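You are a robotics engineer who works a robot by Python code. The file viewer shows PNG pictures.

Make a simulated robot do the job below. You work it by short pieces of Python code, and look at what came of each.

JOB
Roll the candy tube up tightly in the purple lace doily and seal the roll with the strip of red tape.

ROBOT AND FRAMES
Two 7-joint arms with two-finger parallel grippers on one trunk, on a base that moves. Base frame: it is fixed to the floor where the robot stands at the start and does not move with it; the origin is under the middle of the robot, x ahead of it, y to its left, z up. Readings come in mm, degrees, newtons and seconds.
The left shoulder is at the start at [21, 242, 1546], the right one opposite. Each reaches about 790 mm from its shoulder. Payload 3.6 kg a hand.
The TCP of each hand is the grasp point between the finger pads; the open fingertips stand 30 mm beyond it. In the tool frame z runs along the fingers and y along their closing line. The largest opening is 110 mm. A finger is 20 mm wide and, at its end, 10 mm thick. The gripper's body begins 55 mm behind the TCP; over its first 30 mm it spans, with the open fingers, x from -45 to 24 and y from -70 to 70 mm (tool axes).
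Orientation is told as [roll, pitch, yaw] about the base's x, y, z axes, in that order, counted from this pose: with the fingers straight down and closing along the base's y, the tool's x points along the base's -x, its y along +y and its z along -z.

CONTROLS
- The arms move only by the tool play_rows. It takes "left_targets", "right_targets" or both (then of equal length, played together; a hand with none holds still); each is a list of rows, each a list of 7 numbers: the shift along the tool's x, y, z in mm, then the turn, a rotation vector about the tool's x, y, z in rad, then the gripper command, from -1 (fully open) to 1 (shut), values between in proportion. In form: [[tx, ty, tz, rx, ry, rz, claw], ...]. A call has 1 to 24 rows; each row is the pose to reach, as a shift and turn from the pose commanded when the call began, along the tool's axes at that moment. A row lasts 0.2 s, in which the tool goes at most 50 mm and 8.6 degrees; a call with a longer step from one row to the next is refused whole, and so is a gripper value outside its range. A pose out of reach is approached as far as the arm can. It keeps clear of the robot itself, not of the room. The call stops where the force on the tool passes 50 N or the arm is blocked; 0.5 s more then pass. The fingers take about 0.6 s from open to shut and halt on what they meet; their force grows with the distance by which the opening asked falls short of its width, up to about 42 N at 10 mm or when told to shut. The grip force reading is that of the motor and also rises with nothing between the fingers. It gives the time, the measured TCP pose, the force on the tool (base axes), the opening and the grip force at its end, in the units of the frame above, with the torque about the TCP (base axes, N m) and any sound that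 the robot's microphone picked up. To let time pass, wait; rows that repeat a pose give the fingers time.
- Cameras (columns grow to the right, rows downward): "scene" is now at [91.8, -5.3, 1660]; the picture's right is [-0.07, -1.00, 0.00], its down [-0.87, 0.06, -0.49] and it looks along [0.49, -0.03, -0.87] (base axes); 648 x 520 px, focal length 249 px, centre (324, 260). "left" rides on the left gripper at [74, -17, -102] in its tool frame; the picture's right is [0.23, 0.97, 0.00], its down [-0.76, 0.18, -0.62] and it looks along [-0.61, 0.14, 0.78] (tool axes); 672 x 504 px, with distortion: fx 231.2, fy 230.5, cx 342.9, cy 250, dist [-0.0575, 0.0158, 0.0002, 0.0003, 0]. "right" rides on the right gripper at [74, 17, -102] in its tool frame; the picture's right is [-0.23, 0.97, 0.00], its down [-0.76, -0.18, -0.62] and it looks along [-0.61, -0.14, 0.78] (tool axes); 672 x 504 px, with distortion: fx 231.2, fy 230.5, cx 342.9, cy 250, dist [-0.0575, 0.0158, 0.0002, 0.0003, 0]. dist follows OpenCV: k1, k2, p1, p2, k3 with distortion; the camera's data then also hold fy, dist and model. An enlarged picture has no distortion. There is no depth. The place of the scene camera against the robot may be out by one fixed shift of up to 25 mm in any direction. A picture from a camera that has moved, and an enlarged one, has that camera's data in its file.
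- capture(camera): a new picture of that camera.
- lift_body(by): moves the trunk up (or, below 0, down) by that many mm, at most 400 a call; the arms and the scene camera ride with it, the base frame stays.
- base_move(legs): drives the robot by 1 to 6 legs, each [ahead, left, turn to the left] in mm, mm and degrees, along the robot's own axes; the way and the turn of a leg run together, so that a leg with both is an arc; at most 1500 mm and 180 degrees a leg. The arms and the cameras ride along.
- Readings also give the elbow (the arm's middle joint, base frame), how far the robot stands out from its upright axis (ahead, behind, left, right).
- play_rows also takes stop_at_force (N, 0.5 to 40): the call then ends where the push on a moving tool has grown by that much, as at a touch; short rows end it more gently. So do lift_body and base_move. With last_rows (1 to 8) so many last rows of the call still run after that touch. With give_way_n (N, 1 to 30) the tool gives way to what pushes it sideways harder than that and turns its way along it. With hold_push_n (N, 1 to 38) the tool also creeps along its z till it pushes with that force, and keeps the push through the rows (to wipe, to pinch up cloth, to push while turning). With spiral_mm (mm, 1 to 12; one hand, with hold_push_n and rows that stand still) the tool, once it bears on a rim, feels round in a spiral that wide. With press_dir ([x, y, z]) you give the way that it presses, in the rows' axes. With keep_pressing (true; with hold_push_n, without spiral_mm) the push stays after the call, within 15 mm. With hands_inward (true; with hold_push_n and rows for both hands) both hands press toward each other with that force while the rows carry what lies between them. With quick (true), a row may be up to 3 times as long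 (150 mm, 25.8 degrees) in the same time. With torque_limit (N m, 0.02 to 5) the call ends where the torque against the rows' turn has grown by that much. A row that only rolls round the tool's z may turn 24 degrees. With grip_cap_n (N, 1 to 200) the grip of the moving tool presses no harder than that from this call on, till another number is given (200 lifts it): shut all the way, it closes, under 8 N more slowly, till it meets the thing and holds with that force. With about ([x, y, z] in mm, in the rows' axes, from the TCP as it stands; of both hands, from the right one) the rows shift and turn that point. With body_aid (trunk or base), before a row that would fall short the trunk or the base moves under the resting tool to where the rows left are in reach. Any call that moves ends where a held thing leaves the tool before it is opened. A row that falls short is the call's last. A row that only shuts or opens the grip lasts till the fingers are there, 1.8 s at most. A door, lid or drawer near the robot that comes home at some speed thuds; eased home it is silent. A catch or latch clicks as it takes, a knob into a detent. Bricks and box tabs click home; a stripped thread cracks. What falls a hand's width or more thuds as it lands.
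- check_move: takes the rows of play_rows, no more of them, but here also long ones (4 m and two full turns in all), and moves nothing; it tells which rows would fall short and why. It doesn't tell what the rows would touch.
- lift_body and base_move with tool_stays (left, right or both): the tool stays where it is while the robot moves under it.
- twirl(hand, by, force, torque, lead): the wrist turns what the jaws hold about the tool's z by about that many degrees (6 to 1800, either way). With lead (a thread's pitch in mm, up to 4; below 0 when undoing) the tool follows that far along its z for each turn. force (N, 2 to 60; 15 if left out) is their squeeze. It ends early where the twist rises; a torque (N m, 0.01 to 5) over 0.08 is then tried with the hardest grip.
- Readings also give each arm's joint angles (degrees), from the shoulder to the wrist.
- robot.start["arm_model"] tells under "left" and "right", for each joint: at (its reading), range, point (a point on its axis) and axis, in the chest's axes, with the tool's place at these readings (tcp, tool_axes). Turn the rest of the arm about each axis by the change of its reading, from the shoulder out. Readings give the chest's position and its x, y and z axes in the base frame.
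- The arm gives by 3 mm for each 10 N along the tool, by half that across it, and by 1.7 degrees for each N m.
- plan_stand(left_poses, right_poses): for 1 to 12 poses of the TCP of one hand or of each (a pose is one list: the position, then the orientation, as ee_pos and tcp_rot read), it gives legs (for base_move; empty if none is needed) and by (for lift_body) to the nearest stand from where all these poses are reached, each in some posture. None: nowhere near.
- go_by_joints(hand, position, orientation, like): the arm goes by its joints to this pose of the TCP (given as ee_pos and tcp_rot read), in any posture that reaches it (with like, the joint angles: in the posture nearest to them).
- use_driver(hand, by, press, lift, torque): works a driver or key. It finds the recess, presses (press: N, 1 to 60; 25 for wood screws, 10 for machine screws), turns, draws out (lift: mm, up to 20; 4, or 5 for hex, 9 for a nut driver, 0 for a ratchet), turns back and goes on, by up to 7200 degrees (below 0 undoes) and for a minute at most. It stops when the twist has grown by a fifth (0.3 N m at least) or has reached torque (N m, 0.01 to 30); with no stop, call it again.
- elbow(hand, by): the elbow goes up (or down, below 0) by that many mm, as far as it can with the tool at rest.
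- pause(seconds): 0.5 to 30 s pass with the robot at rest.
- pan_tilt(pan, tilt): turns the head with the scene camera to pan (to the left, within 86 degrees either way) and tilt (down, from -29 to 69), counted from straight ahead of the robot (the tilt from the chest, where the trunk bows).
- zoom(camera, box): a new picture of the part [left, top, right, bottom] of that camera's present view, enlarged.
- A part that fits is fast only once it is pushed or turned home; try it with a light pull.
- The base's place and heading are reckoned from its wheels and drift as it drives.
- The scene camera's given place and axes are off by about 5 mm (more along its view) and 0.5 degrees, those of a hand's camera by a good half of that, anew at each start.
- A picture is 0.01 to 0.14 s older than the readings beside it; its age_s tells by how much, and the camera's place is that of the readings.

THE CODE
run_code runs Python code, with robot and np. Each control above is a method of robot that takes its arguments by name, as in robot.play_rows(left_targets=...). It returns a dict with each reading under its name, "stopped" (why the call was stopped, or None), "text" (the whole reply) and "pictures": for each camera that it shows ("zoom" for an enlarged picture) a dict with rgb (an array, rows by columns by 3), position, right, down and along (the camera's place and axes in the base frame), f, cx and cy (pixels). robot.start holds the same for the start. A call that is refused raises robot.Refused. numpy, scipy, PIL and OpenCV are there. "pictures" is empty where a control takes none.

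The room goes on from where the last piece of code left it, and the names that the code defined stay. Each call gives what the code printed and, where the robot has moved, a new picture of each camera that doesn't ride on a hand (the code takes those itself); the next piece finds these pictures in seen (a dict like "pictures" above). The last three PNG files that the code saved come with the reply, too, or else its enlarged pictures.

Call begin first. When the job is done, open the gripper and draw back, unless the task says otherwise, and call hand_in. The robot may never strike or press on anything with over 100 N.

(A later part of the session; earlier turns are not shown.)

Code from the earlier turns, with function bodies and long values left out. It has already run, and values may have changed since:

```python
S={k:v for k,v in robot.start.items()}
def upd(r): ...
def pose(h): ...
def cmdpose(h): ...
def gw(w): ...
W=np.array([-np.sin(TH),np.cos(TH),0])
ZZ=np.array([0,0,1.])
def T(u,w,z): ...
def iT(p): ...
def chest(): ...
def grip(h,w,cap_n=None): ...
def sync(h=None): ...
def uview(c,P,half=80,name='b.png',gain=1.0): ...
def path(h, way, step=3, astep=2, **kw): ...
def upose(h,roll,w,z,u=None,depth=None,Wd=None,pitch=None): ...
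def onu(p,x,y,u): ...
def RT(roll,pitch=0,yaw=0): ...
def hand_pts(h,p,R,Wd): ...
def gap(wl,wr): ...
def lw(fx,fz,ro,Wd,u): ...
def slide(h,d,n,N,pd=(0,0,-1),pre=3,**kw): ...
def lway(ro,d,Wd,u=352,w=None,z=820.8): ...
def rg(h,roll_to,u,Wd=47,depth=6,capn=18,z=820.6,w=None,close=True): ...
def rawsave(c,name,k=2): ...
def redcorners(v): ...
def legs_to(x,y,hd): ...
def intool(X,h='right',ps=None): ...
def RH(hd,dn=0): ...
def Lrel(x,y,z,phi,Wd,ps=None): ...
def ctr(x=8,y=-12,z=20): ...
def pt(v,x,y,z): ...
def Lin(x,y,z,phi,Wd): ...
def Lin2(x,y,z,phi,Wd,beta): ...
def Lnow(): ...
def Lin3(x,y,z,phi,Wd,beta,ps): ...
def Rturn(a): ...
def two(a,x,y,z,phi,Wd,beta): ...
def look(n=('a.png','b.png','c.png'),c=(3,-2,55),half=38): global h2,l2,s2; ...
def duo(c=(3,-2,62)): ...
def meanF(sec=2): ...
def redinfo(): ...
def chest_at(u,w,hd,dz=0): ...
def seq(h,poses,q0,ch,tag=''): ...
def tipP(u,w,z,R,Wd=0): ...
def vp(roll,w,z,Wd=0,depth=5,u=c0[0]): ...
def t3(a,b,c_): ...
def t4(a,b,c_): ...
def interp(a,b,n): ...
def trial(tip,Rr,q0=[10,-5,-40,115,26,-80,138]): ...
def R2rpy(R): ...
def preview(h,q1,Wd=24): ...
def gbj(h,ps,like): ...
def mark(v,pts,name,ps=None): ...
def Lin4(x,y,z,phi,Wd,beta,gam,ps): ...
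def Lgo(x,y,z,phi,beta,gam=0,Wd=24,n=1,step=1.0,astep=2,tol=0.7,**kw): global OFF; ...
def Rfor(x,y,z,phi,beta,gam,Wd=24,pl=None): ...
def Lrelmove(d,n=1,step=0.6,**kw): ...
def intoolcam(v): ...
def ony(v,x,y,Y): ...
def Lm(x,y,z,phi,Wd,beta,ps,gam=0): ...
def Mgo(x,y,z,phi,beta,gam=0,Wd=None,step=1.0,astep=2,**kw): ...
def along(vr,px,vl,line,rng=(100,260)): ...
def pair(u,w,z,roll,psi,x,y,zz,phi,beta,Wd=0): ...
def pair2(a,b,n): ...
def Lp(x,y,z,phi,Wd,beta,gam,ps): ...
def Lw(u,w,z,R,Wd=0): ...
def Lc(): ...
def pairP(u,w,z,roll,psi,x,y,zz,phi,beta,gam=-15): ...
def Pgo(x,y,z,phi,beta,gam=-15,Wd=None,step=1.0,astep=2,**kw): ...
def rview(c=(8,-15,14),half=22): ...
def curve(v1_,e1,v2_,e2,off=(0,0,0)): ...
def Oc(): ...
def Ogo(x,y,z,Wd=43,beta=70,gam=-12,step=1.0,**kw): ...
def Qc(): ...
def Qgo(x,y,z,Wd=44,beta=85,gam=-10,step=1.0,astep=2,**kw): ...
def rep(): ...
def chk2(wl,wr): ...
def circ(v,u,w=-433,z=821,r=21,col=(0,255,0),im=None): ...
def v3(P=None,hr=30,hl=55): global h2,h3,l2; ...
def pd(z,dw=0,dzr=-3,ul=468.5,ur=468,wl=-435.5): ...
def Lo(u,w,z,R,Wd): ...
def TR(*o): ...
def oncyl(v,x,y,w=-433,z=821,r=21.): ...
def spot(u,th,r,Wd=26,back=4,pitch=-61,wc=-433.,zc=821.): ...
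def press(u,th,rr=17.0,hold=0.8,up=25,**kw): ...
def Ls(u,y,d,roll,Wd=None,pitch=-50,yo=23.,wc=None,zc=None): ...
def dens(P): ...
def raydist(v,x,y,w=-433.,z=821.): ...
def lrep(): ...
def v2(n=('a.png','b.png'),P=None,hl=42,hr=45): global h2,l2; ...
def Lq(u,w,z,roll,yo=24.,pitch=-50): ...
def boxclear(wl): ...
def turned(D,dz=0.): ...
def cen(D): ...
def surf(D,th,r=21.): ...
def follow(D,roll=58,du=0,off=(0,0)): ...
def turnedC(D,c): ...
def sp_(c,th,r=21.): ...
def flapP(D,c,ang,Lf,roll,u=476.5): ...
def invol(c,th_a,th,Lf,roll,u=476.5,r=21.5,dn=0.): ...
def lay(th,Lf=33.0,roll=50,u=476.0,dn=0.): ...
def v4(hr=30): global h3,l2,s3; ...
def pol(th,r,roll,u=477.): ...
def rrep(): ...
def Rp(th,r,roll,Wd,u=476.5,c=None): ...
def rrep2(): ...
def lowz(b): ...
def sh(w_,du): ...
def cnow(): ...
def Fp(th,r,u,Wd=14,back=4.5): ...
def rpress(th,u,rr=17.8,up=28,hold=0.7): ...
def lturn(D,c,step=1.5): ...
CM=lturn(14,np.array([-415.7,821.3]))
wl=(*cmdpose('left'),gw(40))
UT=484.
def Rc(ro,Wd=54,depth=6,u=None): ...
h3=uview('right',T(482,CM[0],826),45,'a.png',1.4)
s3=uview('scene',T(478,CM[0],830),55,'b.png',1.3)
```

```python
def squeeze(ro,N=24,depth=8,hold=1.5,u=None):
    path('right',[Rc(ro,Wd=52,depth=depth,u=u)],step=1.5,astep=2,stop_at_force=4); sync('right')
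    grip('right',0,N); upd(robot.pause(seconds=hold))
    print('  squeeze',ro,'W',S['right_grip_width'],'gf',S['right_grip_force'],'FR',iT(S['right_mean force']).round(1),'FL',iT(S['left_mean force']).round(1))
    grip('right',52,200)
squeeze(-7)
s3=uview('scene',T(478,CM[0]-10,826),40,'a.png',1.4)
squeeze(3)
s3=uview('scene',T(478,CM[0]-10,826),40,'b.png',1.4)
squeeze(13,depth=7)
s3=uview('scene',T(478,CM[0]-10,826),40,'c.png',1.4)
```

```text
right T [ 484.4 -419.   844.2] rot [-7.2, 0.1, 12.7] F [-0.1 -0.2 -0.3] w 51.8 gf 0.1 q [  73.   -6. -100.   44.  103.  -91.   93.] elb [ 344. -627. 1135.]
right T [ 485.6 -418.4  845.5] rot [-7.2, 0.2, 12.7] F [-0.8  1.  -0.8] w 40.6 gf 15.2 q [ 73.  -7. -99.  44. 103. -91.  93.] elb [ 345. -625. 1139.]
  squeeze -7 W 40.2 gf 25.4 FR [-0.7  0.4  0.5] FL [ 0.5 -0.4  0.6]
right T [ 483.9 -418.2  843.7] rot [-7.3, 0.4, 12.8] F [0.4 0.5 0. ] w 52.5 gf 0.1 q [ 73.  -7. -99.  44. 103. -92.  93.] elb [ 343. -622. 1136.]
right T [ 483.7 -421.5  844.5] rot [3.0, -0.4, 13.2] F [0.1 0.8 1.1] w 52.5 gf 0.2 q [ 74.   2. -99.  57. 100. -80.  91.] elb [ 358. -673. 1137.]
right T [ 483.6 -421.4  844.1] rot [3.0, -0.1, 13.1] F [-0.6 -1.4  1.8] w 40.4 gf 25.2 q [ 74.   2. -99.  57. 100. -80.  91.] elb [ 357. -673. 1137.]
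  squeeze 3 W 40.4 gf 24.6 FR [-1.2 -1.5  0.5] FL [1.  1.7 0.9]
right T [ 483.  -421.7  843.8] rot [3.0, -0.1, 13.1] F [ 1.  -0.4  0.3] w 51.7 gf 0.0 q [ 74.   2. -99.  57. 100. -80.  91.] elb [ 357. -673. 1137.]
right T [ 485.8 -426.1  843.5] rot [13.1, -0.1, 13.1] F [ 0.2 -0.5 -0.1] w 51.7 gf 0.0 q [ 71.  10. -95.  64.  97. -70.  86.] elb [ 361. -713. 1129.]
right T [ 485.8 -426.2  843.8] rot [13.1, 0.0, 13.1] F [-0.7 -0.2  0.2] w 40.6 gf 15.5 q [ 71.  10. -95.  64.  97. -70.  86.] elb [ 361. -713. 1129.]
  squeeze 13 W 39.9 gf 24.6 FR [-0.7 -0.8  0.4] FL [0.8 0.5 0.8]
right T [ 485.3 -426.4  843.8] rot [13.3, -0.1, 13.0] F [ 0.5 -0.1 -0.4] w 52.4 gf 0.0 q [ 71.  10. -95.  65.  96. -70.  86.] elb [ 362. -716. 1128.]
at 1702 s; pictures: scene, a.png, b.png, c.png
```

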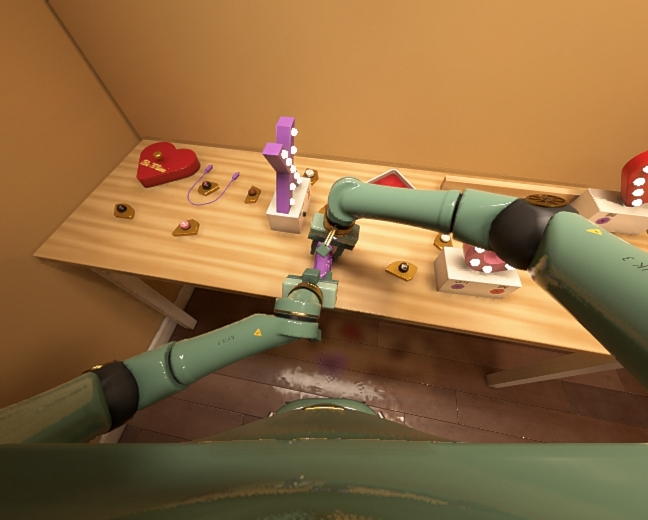

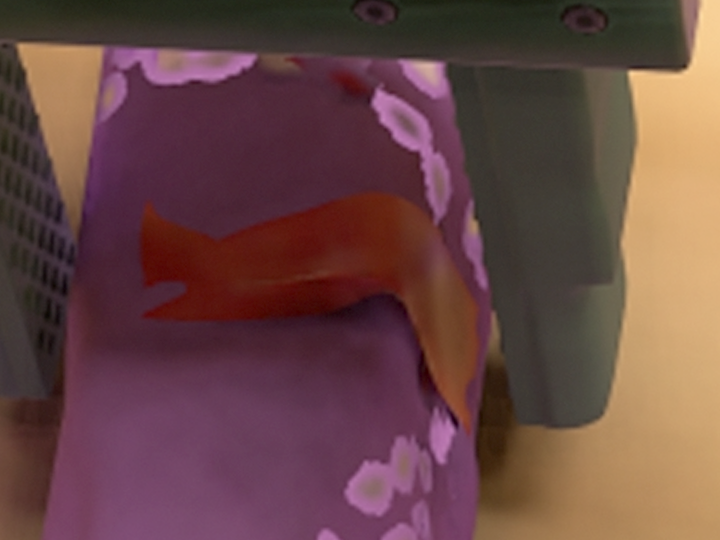

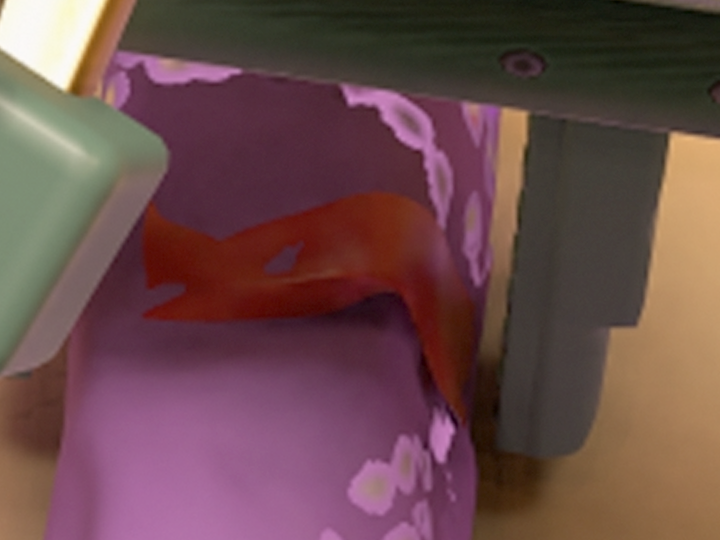

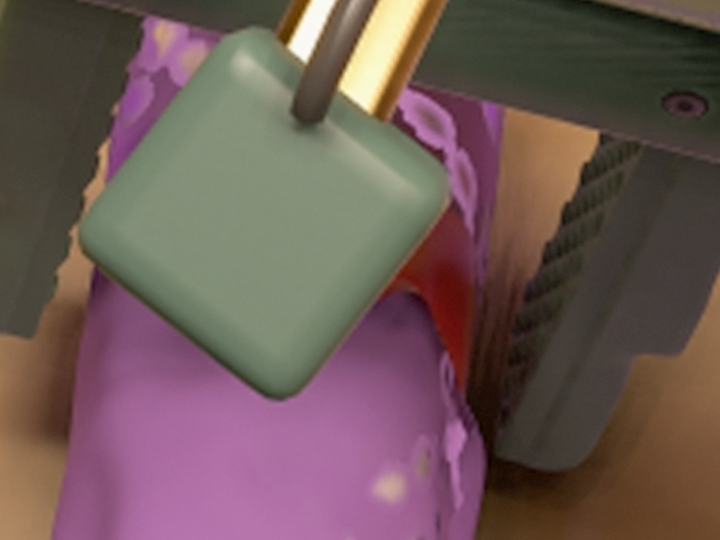

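```python
sync('right')
r=path('right',[Rc(13,Wd=60,depth=7),Rc(13,Wd=60,depth=-45),tipP(480,-480,905,RT(35,0,0),60)],step=3,astep=3,stop_at_force=5)
sync('left'); grip('left',48,200); upd(robot.pause(seconds=1.5)); lrep()
s3=uview('scene',T(470,CM[0],826),70,'a.png',1.3)
grip('left',66); upd(robot.pause(seconds=2.5)); lrep()
s3=uview('scene',T(470,CM[0],826),70,'b.png',1.3); l2=uview('left',T(440,CM[0],821),90,'c.png',1.5)
```

```text
right T [ 480.3 -497.   931.1] rot [34.6, 0.1, 12.8] F [ 0.3  0.7 -0.4] w 60.0 gf 0.1 q [ 69.  36. -84.  92. 101. -59.  76.] elb [ 344. -854. 1139.]
left T [ 396.6 -420.8  846.1] rot [-4.7, -49.1, 16.6] F [ 0.4  0.3 -0.5] w 47.5 gf 0.1 q [ 25.  18. -68. 104.   6. -81.  90.] elb [  88. -171.  972.]
pad corner [ 412.2 -445.9  819.8] yd [-25.0, 2.8] other [22.4, 2.8] roll -3.1 W 47.4 0.0 FL [-0.2  0.2  0.1] FR [ 0.3 -0.1  0.3]
left T [ 395.9 -419.9  846.8] rot [-4.7, -49.1, 16.6] F [0.5 0.5 0.3] w 65.9 gf 0.1 q [ 25.  18. -68. 104.   6. -81.  90.] elb [  88. -171.  972.]
pad corner [ 412.1 -454.2  821.3] yd [-33.4, 1.8] other [32.5, 1.8] roll -3.1 W 65.9 0.0 FL [0.  0.3 0.1] FR [ 0.1 -0.   0. ]
at 1717 s; pictures: scene, a.png, b.png, c.png
```

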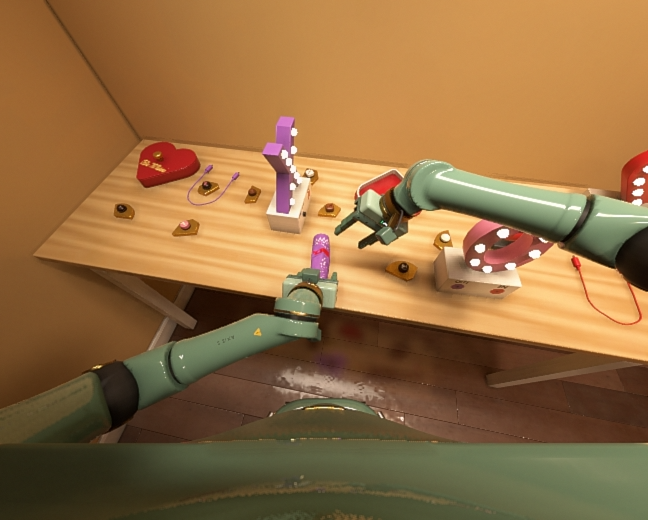

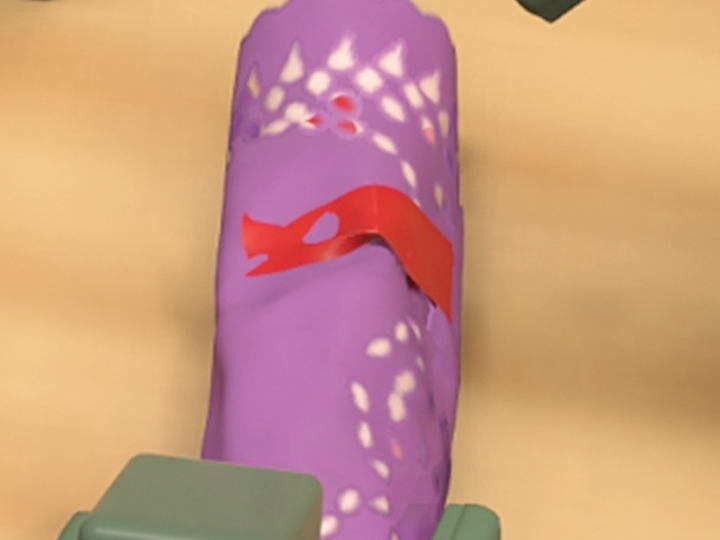

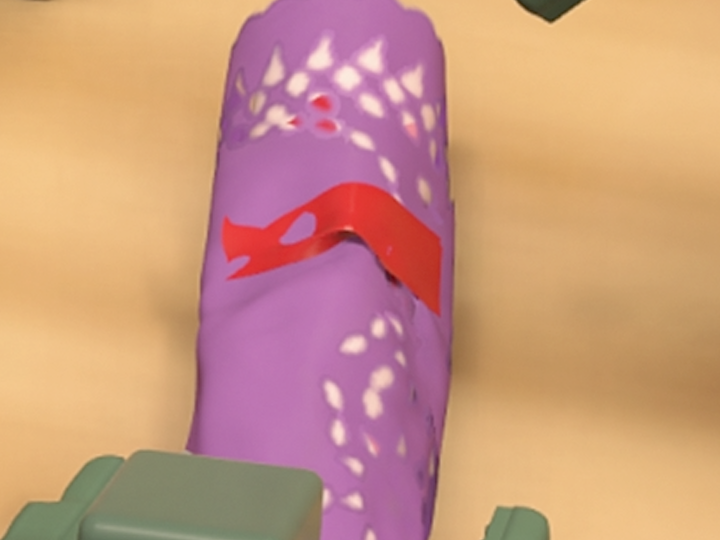

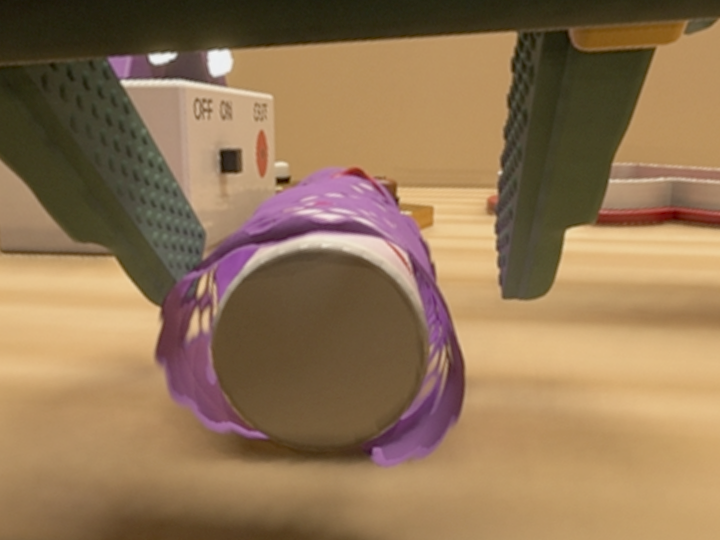

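```python
p0,Ra=cmdpose('left')
r=path('left',[(p0+4*W,Ra,gw(84))],step=1.5)
upd(robot.pause(seconds=2.0))
l2=uview('left',T(420,-412,821),75,'a.png',1.5)
s3=uview('scene',T(470,-412,826),70,'b.png',1.3)
h3=uview('right',T(455,-412,821),100,'c.png',1.3)
print(iT(l2['position']).round(1),l2['f'],iT(h3['position']).round(1),iT(s3['position']).round(1))
```

```text
left T [ 396.  -416.3  845.2] rot [-4.7, -49.1, 16.6] F [-0.3  0.2  0. ] w 83.8 gf 0.1 q [ 25.  18. -68. 104.   6. -81.  90.] elb [  91. -173.  974.]
[ 270.8 -433.   857.1] 743.5519590732039 [ 408.8 -539.7 1024. ] [ 117.7 -485.2 1374.2]
at 1720 s; pictures: scene, a.png, b.png, c.png
```

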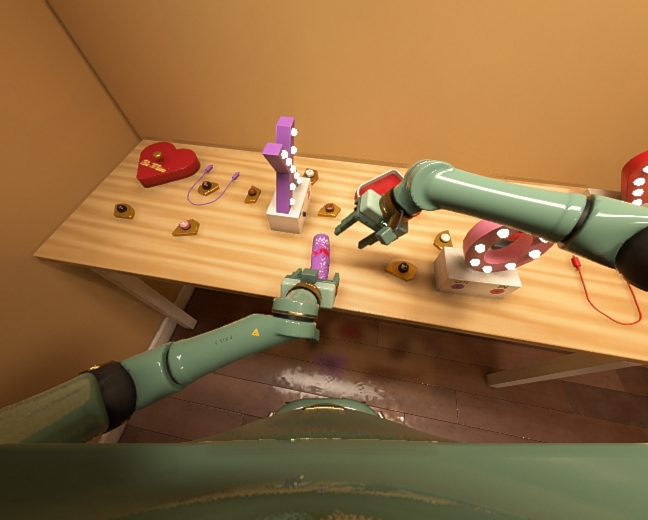

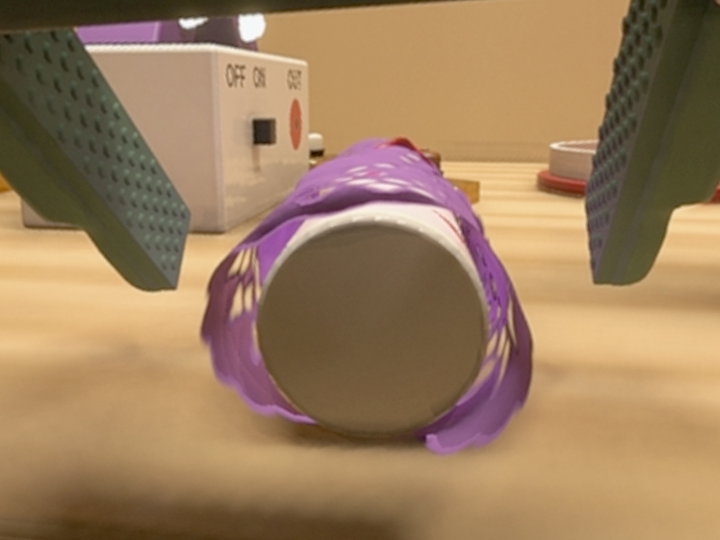

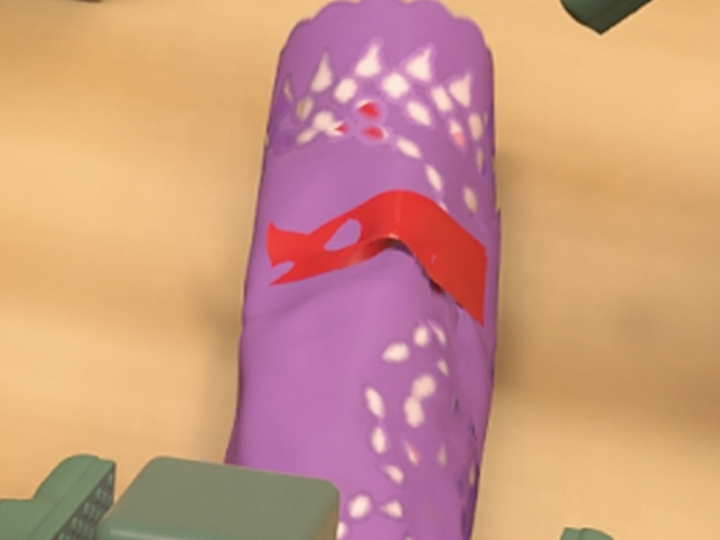

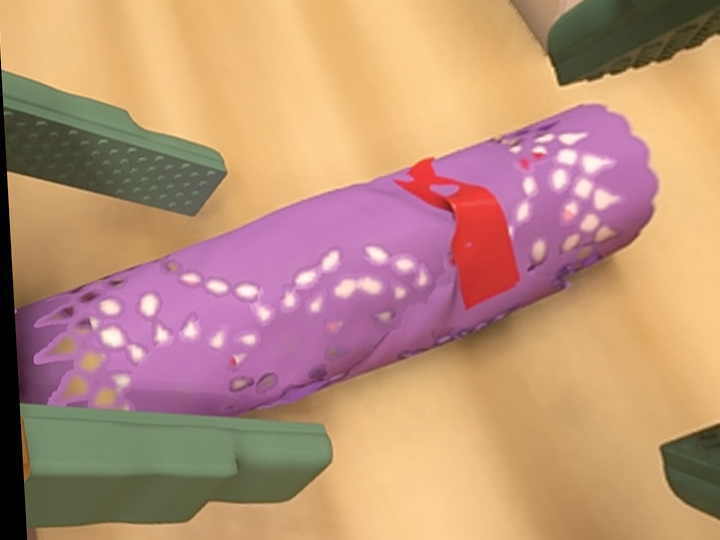

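```python
for u in (372,377,382):
    P=[onu(l2,x,y,u) for x,y in [(257,322),(487,330),(372,218),(372,436)]]
    print(u,'dia w',(P[0][1]-P[1][1]).round(1),'top',P[2][2].round(1),'bottom',P[3][2].round(1),'cw',((P[0][1]+P[1][1])/2).round(1))
def width(v,a,b,w=-413.,z=821.):
    ra,rb=raydist(v,*a,w=w,z=z),raydist(v,*b,w=w,z=z); return ra[1],rb[1],round(ra[0]-rb[0],1),round((ra[0]+rb[0])/2,1)
print('scene',[width(s3,a,b) for a,b in [((278,70),(494,75)),((263,170),(497,180)),((251,250),(501,262)),((241,330),(496,350)),((238,400),(487,420)),((227,455),(478,470))]])
print('right',[width(h3,a,b) for a,b in [((560,113),(610,262)),((480,144),(530,301)),((370,181),(425,349)),((270,214),(330,387)),((160,257),(215,420))]])
```

```text
372 dia w 33.3 top 840.1 bottom 807.3 cw -420.1
377 dia w 34.9 top 839.2 bottom 804.8 cw -419.5
382 dia w 36.6 top 838.4 bottom 802.3 cw -418.9
scene [(514, 527, 42.8, 6.1), (490, 501, 45.9, 2.2), (471, 482, 48.3, -0.8), (453, 462, 48.8, -3.3), (438, 446, 47.1, -5.3), (425, 435, 46.9, -5.8)]
right [(524, 526, 45.7, 5.0), (498, 499, 47.0, 1.9), (464, 465, 49.1, -0.8), (435, 437, 49.7, -2.3), (404, 406, 45.5, -3.4)]
at 1720 s; pictures: none, as the robot has not moved
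```

```python
h4=uview('right',T(484,-412,835),34,'a.png',1.3); s4=uview('scene',T(482,-412,836),34,'b.png',1.3); l4=uview('left',T(484,-412,836),30,'c.png',1.5)
for nm,v,pts in (('right',h3,[(452,205),(482,187),(393,181),(433,157),(465,310),(519,283)]),):
    print(nm,[oncyl(v,x,y,w=-411.5,z=821.5,r=24) for x,y in pts])
print(onu(l2,400,137,482).round(1),onu(l2,365,141,470).round(1))
```

```text
right [(478.7, 169), (488.2, 175), (467.6, 201), (483.3, 228), (476.2, 96), (491.7, 105)]
[ 482.  -414.6  844.8] [ 470.  -406.3  844.3]
at 1720 s; pictures: a.png, b.png, c.png
```

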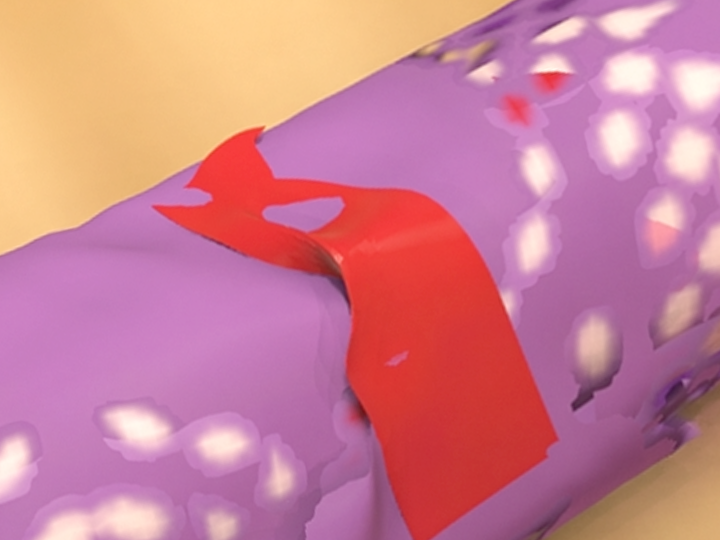

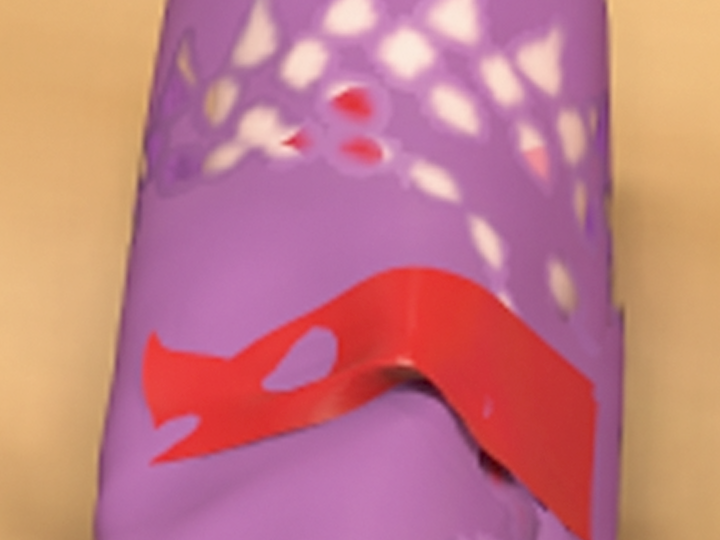

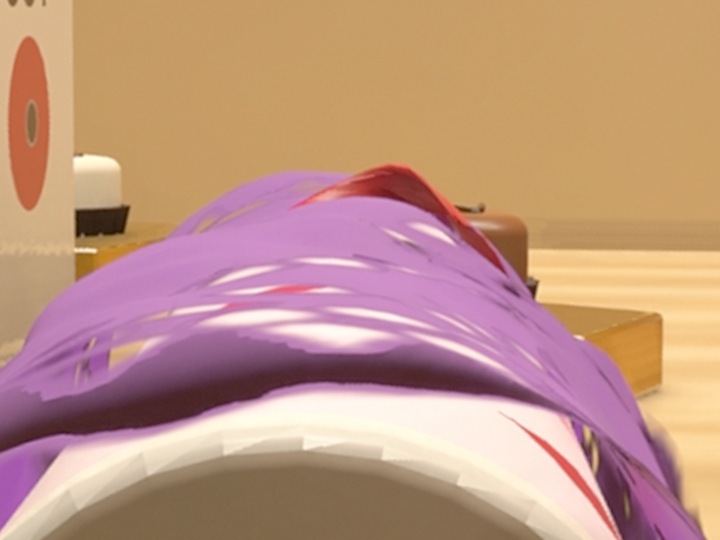

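```python
p0,Ra=cmdpose('left')
r=path('left',[(p0+T(-10,0,45),Ra,gw(84)),(p0+T(-45,60,95),Ra,gw(84))],step=5,stop_at_force=5)
grip('right',0,20)
RV=RT(0,0,0)
seq('right',[tipP(484,w_,z_,RV) for w_,z_ in ((-440,880),(-414,850),(-392,842),(-426,842))],S['right_joint angles'],chest(),'R')
r=path('right',[tipP(484,-440,885,RT(12,0,0)),tipP(484,-414,856,RV)],step=4,astep=3,stop_at_force=4)
h4=uview('right',T(484,-412,838),45,'a.png',1.4); s4=uview('scene',T(460,-412,830),100,'b.png',1.3); l4=uview('left',T(484,-412,836),45,'c.png',1.5)
```

```text
left T [ 352.7 -356.2  940.8] rot [-4.6, -49.1, 16.6] F [0.1 0.3 0.7] w 83.8 gf 0.0 q [ 20.  30. -58. 132.  20. -98.  87.] elb [  56. -113.  983.]
right T [ 479.7 -497.3  929.4] rot [34.8, 0.1, 13.0] F [ 0.2 -0.7  0.8] w 0.0 gf 32.2 q [ 69.  36. -83.  93. 101. -59.  76.] elb [ 343. -855. 1139.]
R
  [82, 7, -99, 69, 108, -89, 100] e0 m30@2 elb[378, -698, 1179] wr[484, -440, 1100]
  [78, 1, -100, 58, 105, -87, 96] e0 m24@2 elb[366, -663, 1159] wr[484, -414, 1070]
  [77, -5, -99, 50, 105, -86, 93] e0 m18@2 elb[355, -634, 1153] wr[484, -392, 1062]
  [78, 3, -100, 60, 104, -86, 96] e0 m26@2 elb[367, -674, 1156] wr[484, -426, 1062]
right T [ 483.7 -414.   886.3] rot [0.0, 0.1, 13.0] F [-0.9 -0.3 -0.1] w 0.0 gf 32.4 q [  79.    1. -100.   59.  106.  -87.   96.] elb [ 365. -664. 1160.]
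at 1736 s; pictures: scene, a.png, b.png, c.png
```

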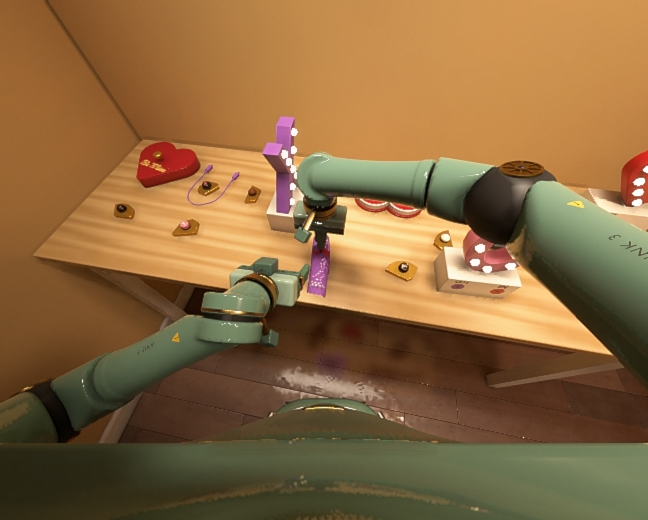

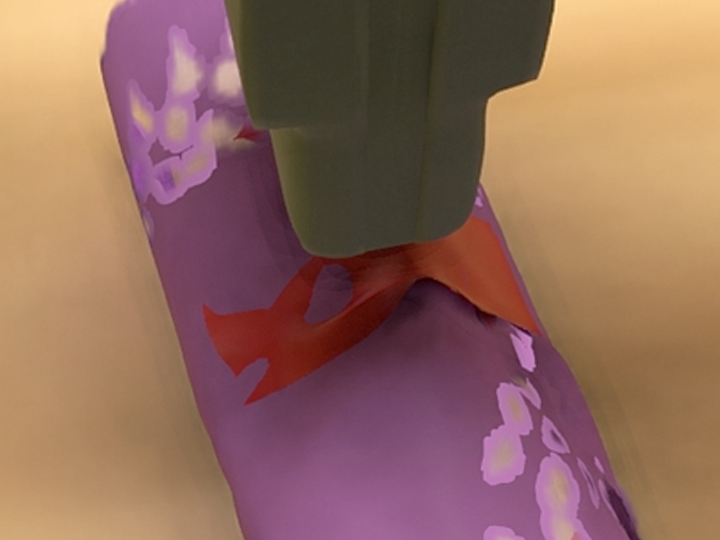

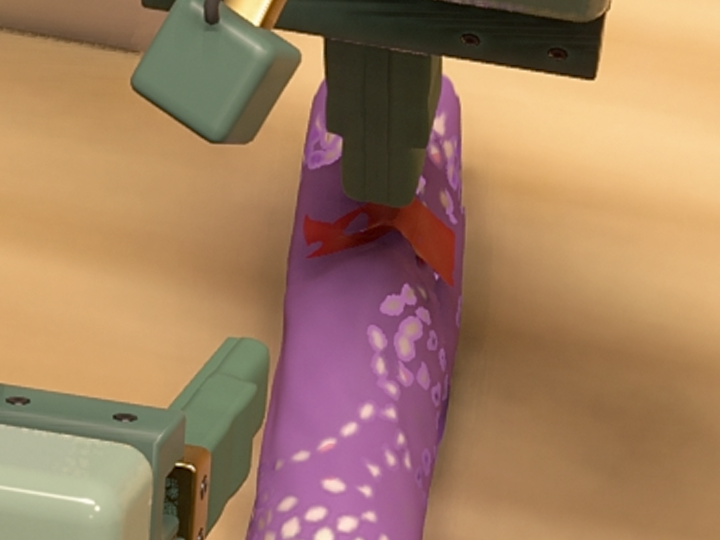

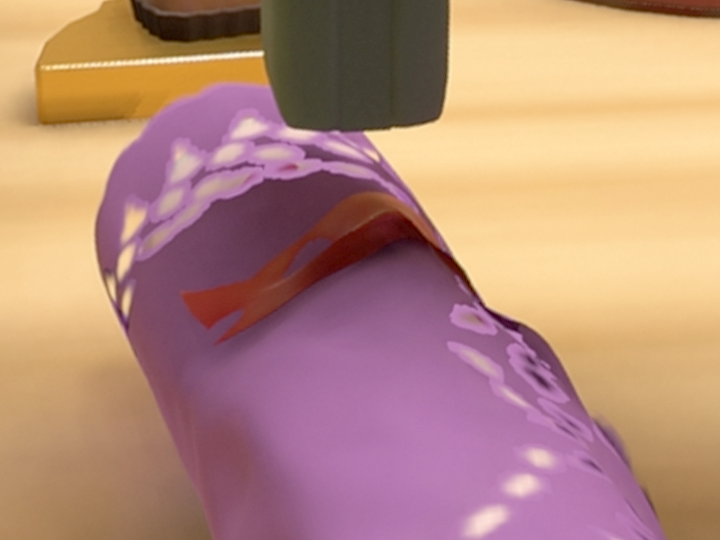

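```python
r=path('right',[tipP(484,-430,890,RT(10,0,0)),tipP(486,-500,905,RT(45,0,0))],step=5,astep=3.5)
WC,ZC=-413.5,821.3
wr=(*cmdpose('right'),1.0)
wa=[Ls(425,-34,-45,-20,Wd=68,pitch=-49),Ls(446,-32,-12,-20,Wd=64,pitch=-49),Ls(446,-30,3.5,-20,Wd=60,pitch=-49)]
print([gap(a,wr) for a in wa],[boxclear(a) for a in wa])
r=path('left',wa,step=4,astep=3,stop_at_force=4); sync('left'); lrep()
l2=uview('left',T(450,WC,821),70,'a.png',1.5)
grip('left',0,15); upd(robot.pause(seconds=0.6)); sync('left'); lrep()
h3=uview('right',T(478,WC,830),45,'b.png',1.3); s3=uview('scene',T(478,WC,830),55,'c.png',1.3)
```

```text
right T [ 486.6 -521.9  926.3] rot [44.7, 0.1, 12.9] F [ 0.1  0.6 -0.2] w 0.0 gf 32.3 q [ 61.  42. -77.  92. 109. -52.  58.] elb [ 319. -886. 1122.]
[70.0, 70.6, 75.7] [(90.2, 882.1), (57.2, 851.1), (41.7, 836.5)]
left T [ 431.5 -405.5  841.5] rot [-28.3, -45.0, 33.9] F [ 0.2 -0.8 -0.7] w 60.5 gf 0.0 q [ 26.  22. -62. 100.  10. -59.  88.] elb [  95. -152.  981.]
pad corner [ 447.5 -443.1  825.9] yd [-29.4, 5.5] other [31.1, 5.5] roll -19.5 W 60.5 0.0 FL [ 0.   0.1 -0.2] FR [-0.3  0.1  0. ]
left T [ 431.4 -405.   841.6] rot [-28.4, -45.3, 34.1] F [-0.6  0.5  0.1] w 40.6 gf 12.6 q [ 26.  22. -62. 100.   9. -59.  88.] elb [  97. -148.  980.]
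pad corner [ 447.4 -433.2  822.6] yd [-19.0, 5.4] other [21.6, 5.4] roll -19.5 W 40.6 12.1 FL [-0.1  0.2  0.8] FR [-0.1  0.2  0.4]
at 1754 s; pictures: scene, a.png, b.png, c.png
```

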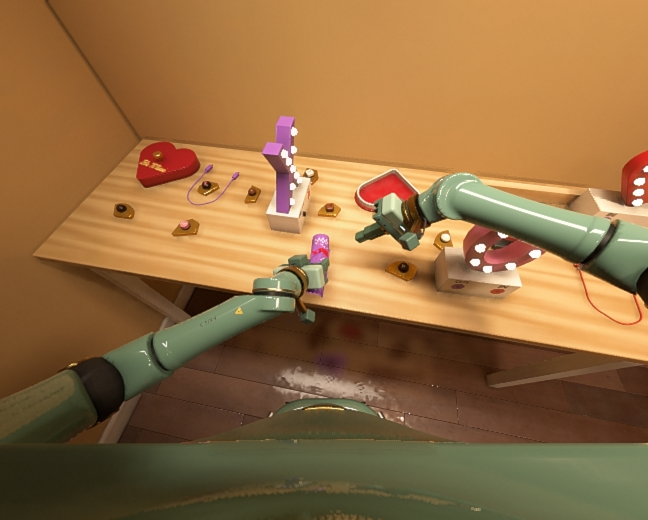

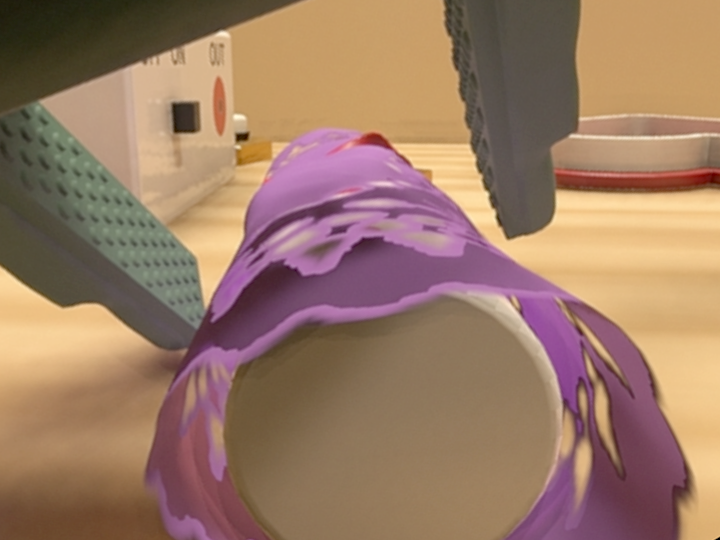

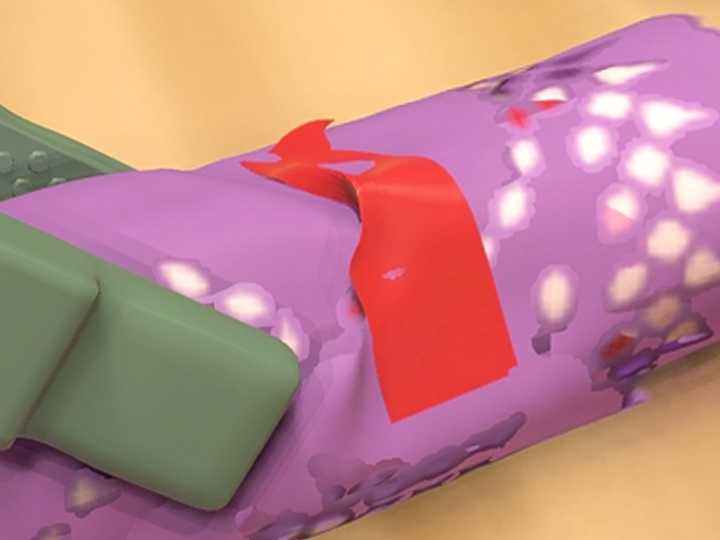

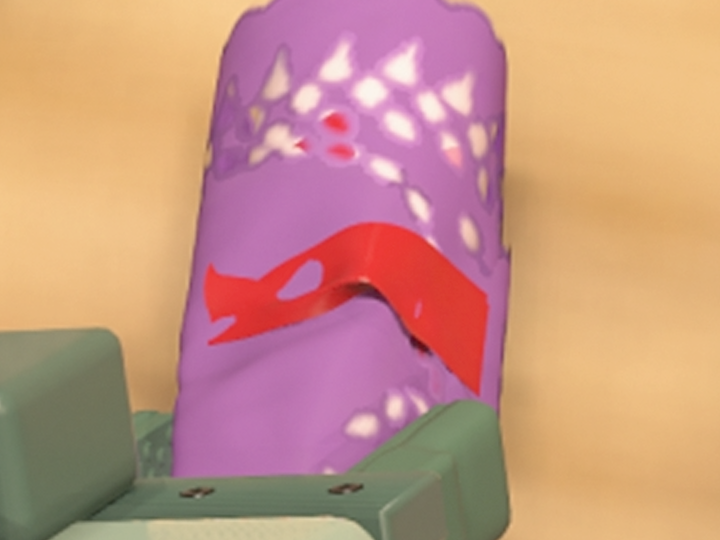

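```python
c=np.array([-412.3,821.0])
p0,Ra=cmdpose('left'); path('left',[(p0+1.5*ZZ,Ra,1.0)],step=1)
CM=lturn(49,c+np.array([0,1.5]))
p0,Ra=cmdpose('left'); path('left',[(p0-3*ZZ,Ra,1.0)],step=0.6,stop_at_force=2); sync('left')
WC=CM[0]; lrep()
CM=np.array([WC,821.2]); wl=(*cmdpose('left'),gw(41))
tgt=[Ls(446,-27,3.5,ro,Wd=54,pitch=-49) for ro in (28,10,-5,-22)]
b=Rc(12,Wd=58,u=513); print(gap(wl,b),[gap(a,b) for a in tgt],gap(wl,Rc(20,depth=-40,Wd=58,u=513)))
h3=uview('right',T(490,WC,826),60,'b.png',1.3); s3=uview('scene',T(490,WC,826),60,'c.png',1.3)
```

```text
left T [ 431.6 -404.9  844.7] rot [-28.4, -45.2, 34.1] F [ 1.7  1.  -1.6] w 40.6 gf 12.4 q [ 26.  22. -61. 101.  10. -59.  88.] elb [  90. -148.  978.]
left T [ 430.2 -441.6  843.2] rot [40.0, -41.3, -15.8] F [-1.3  0.2 -1. ] w 40.2 gf 12.9 q [  28.    1.  -69.   84.   -1. -101.   79.] elb [ 128. -260.  973.]
STOP stopped in row 4 (left hand): the force on the tool changed by as much as was asked; the commanded pose now lies on the row's line, as far along as the tool got
left T [ 431.1 -440.7  842.6] rot [39.9, -41.1, -15.8] F [-0.9 -0.2 -0.2] w 40.2 gf 12.6 q [  28.    1.  -69.   84.   -1. -101.   79.] elb [ 126. -263.  971.]
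pad corner [ 447.  -445.1  809. ] yd [-18.9, 3.6] other [21.3, 3.6] roll 28.9 W 40.2 12.3 FL [-1.1 -0.  -1.3] FR [-0.2 -0.   0.2]
9.0 [10.9, 13.0, 13.0, 6.1] 35.7
at 1763 s; pictures: scene, b.png, c.png
```

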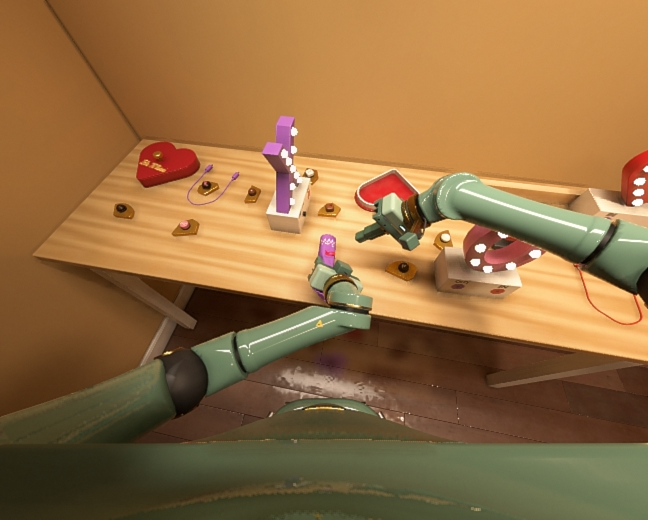

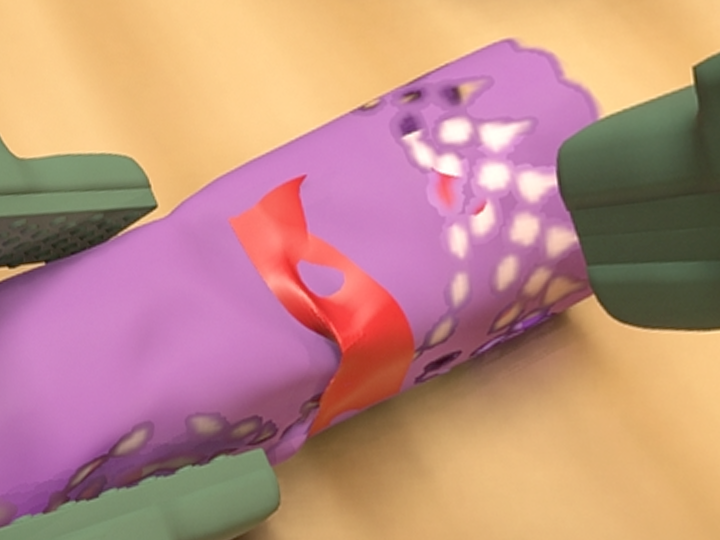

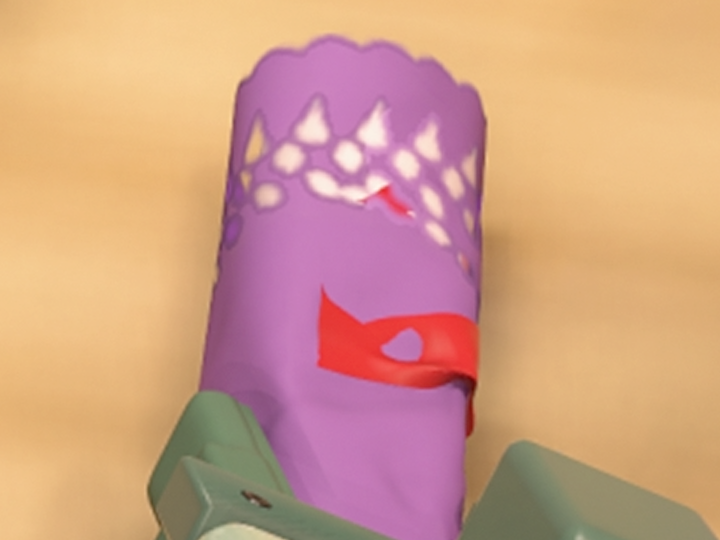

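```python
print(width(s3,(232,130),(485,140),w=WC),width(s3,(212,300),(478,300),w=WC))
p0,Ra=cmdpose('left'); path('left',[(p0-1.5*ZZ,Ra,1.0)],step=0.6); lrep()
CM=np.array([WC+1.8,821.0]); wl=(*cmdpose('left'),gw(41))
for ro in (0,6,12): 
    b=Rc(ro,Wd=58,u=518); print(ro,gap(wl,b),[gap(a,b) for a in tgt])
```

```text
(516, 524, 43.1, 4.8) (482, 491, 43.8, 2.0)
left T [ 432.7 -441.4  842.5] rot [40.0, -41.3, -15.8] F [-1.   0.   1.6] w 40.2 gf 13.1 q [  28.    1.  -69.   83.   -2. -101.   79.] elb [ 126. -264.  973.]
pad corner [ 449.  -445.8  808.9] yd [-19.6, 3.3] other [20.6, 3.3] roll 28.9 W 40.2 13.0 FL [-1.  -0.1  2.4] FR [0.4 0.4 0.2]
0 7.7 [8.3, 17.9, 18.2, 18.2]
6 9.6 [9.8, 17.9, 17.9, 14.0]
12 12.1 [13.3, 18.2, 17.9, 9.2]
at 1764 s; pictures: scene
```

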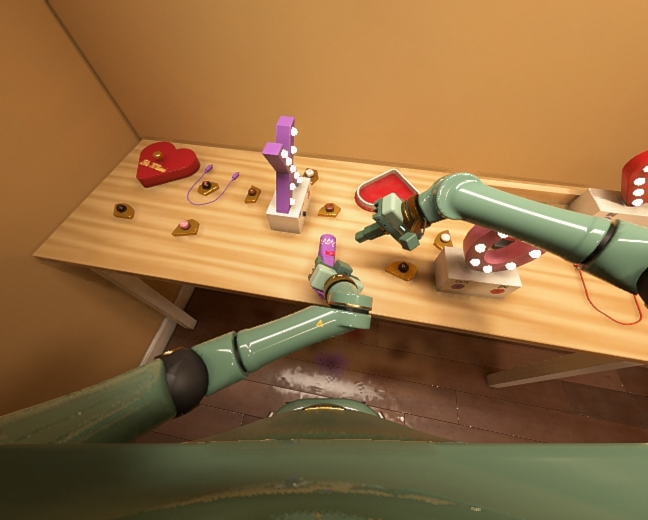

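```python
CM=np.array([-424.5,821.0])
r=path('right',[Rc(22,depth=-50,Wd=60,u=522),Rc(10,depth=-30,Wd=60,u=519)],step=4,astep=3,stop_at_force=4)
r=path('right',[Rc(10,depth=5,Wd=58,u=518)],step=2.5,astep=3,stop_at_force=3); sync('right')
h3=uview('right',T(510,CM[0],826),50,'a.png',1.5)
grip('right',0,12); upd(robot.pause(seconds=0.8)); sync('right'); print(S['right_grip_width'],iT(S['right_mean force']).round(1))
grip('left',54,200); sync('left')
WC=-429.5
r=path('left',[Ls(447,-27,3.0,ro,Wd=54,pitch=-49) for ro in (25,12,0,-11)]+[Ls(447,-27,4.0,-22,Wd=54,pitch=-49)],step=2.5,astep=3,stop_at_force=4); sync('left'); lrep()
l2=uview('left',T(455,WC,824),50,'b.png',1.5); s3=uview('scene',T(470,WC,826),60,'c.png',1.3)
```

```text
right T [ 517.9 -436.9  881.4] rot [9.7, -0.2, 12.8] F [-0.2 -0.4  0.3] w 60.0 gf 0.1 q [ 76.   8. -93.  60. 103. -78.  85.] elb [ 369. -704. 1148.]
right T [ 517.3 -430.2  844.8] rot [9.6, 0.0, 12.8] F [-1.2  0.7 -0.3] w 58.1 gf 0.0 q [ 72.   5. -93.  52. 100. -75.  79.] elb [ 358. -685. 1130.]
right T [ 518.6 -429.4  845. ] rot [9.6, 0.0, 13.1] F [-0.8 -0.6  0. ] w 41.0 gf 10.8 q [ 72.   4. -93.  52. 100. -75.  79.] elb [ 358. -685. 1130.]
41.0 [-0.5 -0.8 -0.3]
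left T [ 432.4 -441.3  842.4] rot [40.5, -41.1, -16.6] F [-1.2  1.8  2.6] w 53.8 gf 0.1 q [  28.    1.  -70.   83.   -2. -101.   78.] elb [ 127. -266.  970.]
left T [ 430.8 -420.9  842.6] rot [-31.7, -44.2, 36.8] F [0.5 0.1 0.5] w 54.2 gf 0.1 q [ 25.  20. -61. 100.   8. -58.  89.] elb [  92. -160.  975.]
pad corner [ 447.2 -456.   827.5] yd [-26.9, 4.2] other [27.3, 4.2] roll -22.1 W 54.2 0.0 FL [ 0.  -0.1 -0.3] FR [-0.7  0.4  0.8]
at 1783 s; pictures: scene, a.png, b.png, c.png
```

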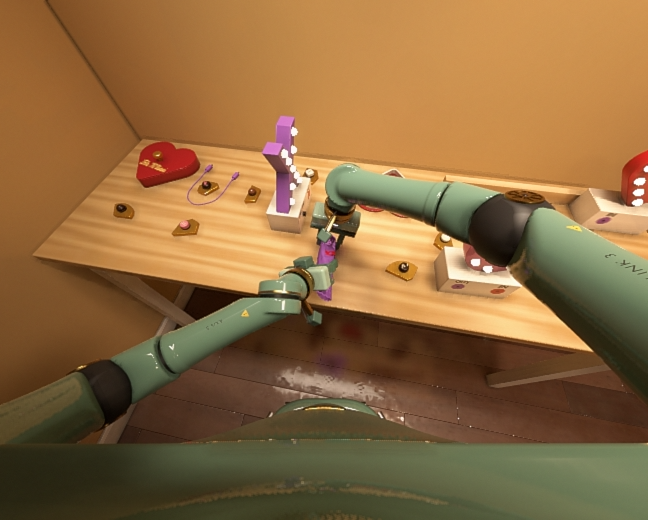

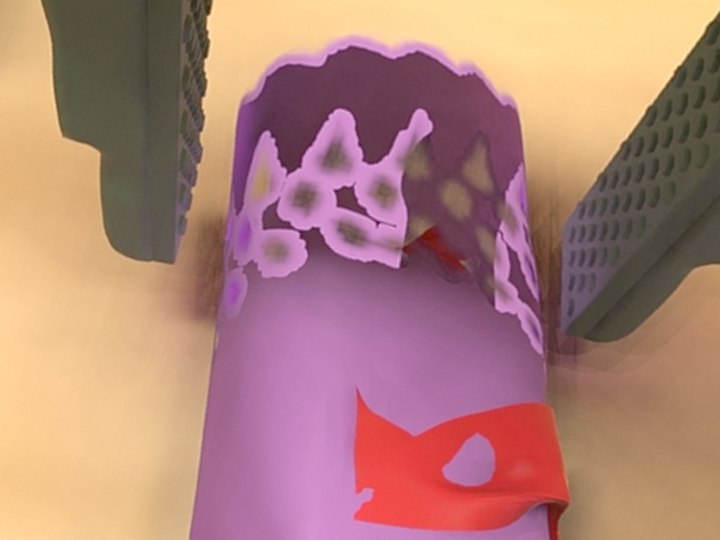

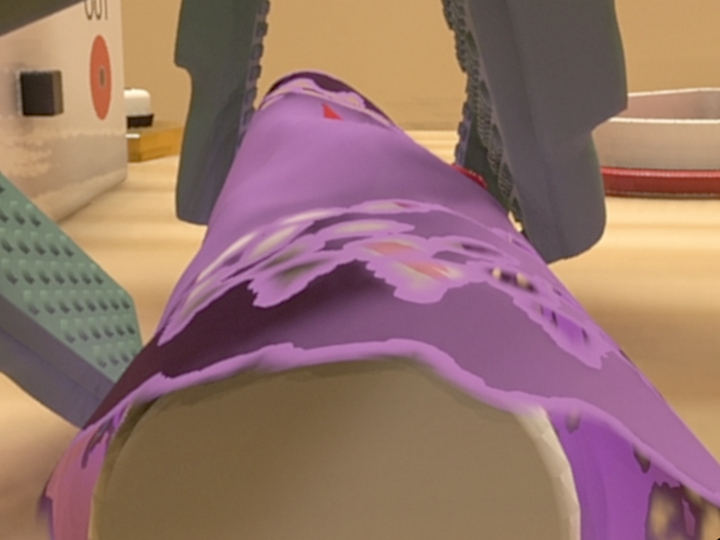

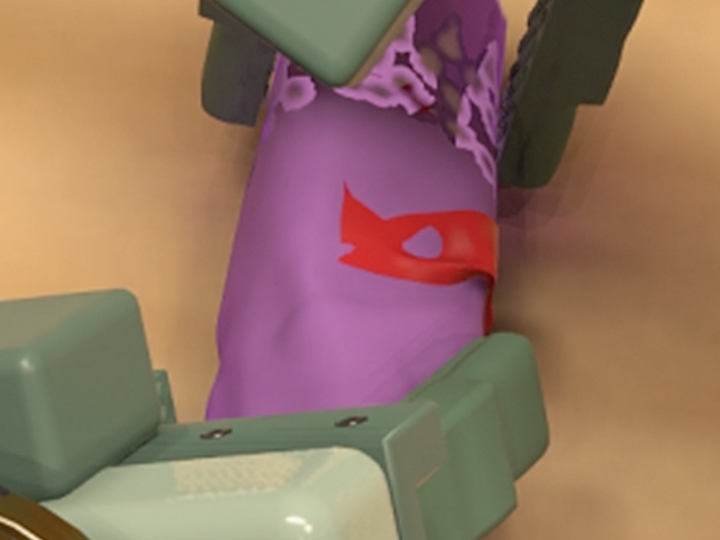

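```python
grip('left',49,200); sync('right')
grip('right',60,200); upd(robot.pause(seconds=0.8))
grip('left',0,22); upd(robot.pause(seconds=0.8)); sync(); lrep()
r=path('right',[Rc(10,depth=-30,Wd=60,u=519),Rc(25,depth=-55,Wd=60,u=520),tipP(490,-510,915,RT(50,0,0),30)],step=4,astep=3,stop_at_force=4)
p,R=pose('left'); L0=cmdpose('left'); mid=iT(p+R@np.array([10,0,30.])); ro=np.radians(-22); C0=np.array([mid[1]-4.2*np.sin(ro),821.2]); print(mid,C0)
h3=uview('right',T(478,C0[0],826),45,'a.png',1.3); s3=uview('scene',T(470,C0[0],826),60,'c.png',1.3)
```

```text
left T [ 429.6 -420.2  841.6] rot [-31.6, -44.1, 36.8] F [-0.5  0.  -0.3] w 49.4 gf 0.1 q [ 25.  20. -61. 100.   8. -58.  89.] elb [  90. -162.  974.]
right T [ 519.1 -431.2  844.3] rot [9.6, 0.1, 13.0] F [0.1 0.8 0.2] w 60.0 gf 0.1 q [ 72.   5. -93.  52. 100. -75.  79.] elb [ 358. -685. 1130.]
left T [ 429.3 -420.   841.7] rot [-31.7, -44.4, 36.8] F [-0.8  0.3  1.8] w 40.2 gf 20.3 q [ 25.  20. -61. 100.   8. -58.  89.] elb [  93. -160.  976.]
pad corner [ 445.6 -448.8  824. ] yd [-18.9, 4.7] other [21.3, 4.7] roll -22.1 W 40.2 20.4 FL [-0.7 -0.5  1.1] FR [0.  0.1 0. ]
right T [ 488.1 -532.7  936. ] rot [49.9, -0.2, 12.8] F [-1.  -0.2 -0.9] w 29.9 gf 0.0 q [ 57.  44. -72.  92. 115. -51.  50.] elb [ 304. -896. 1112.]
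[ 445.47893866 -430.14051226  816.4669278 ] [-428.56716457  821.2       ]
at 1797 s; pictures: scene, a.png, c.png
```

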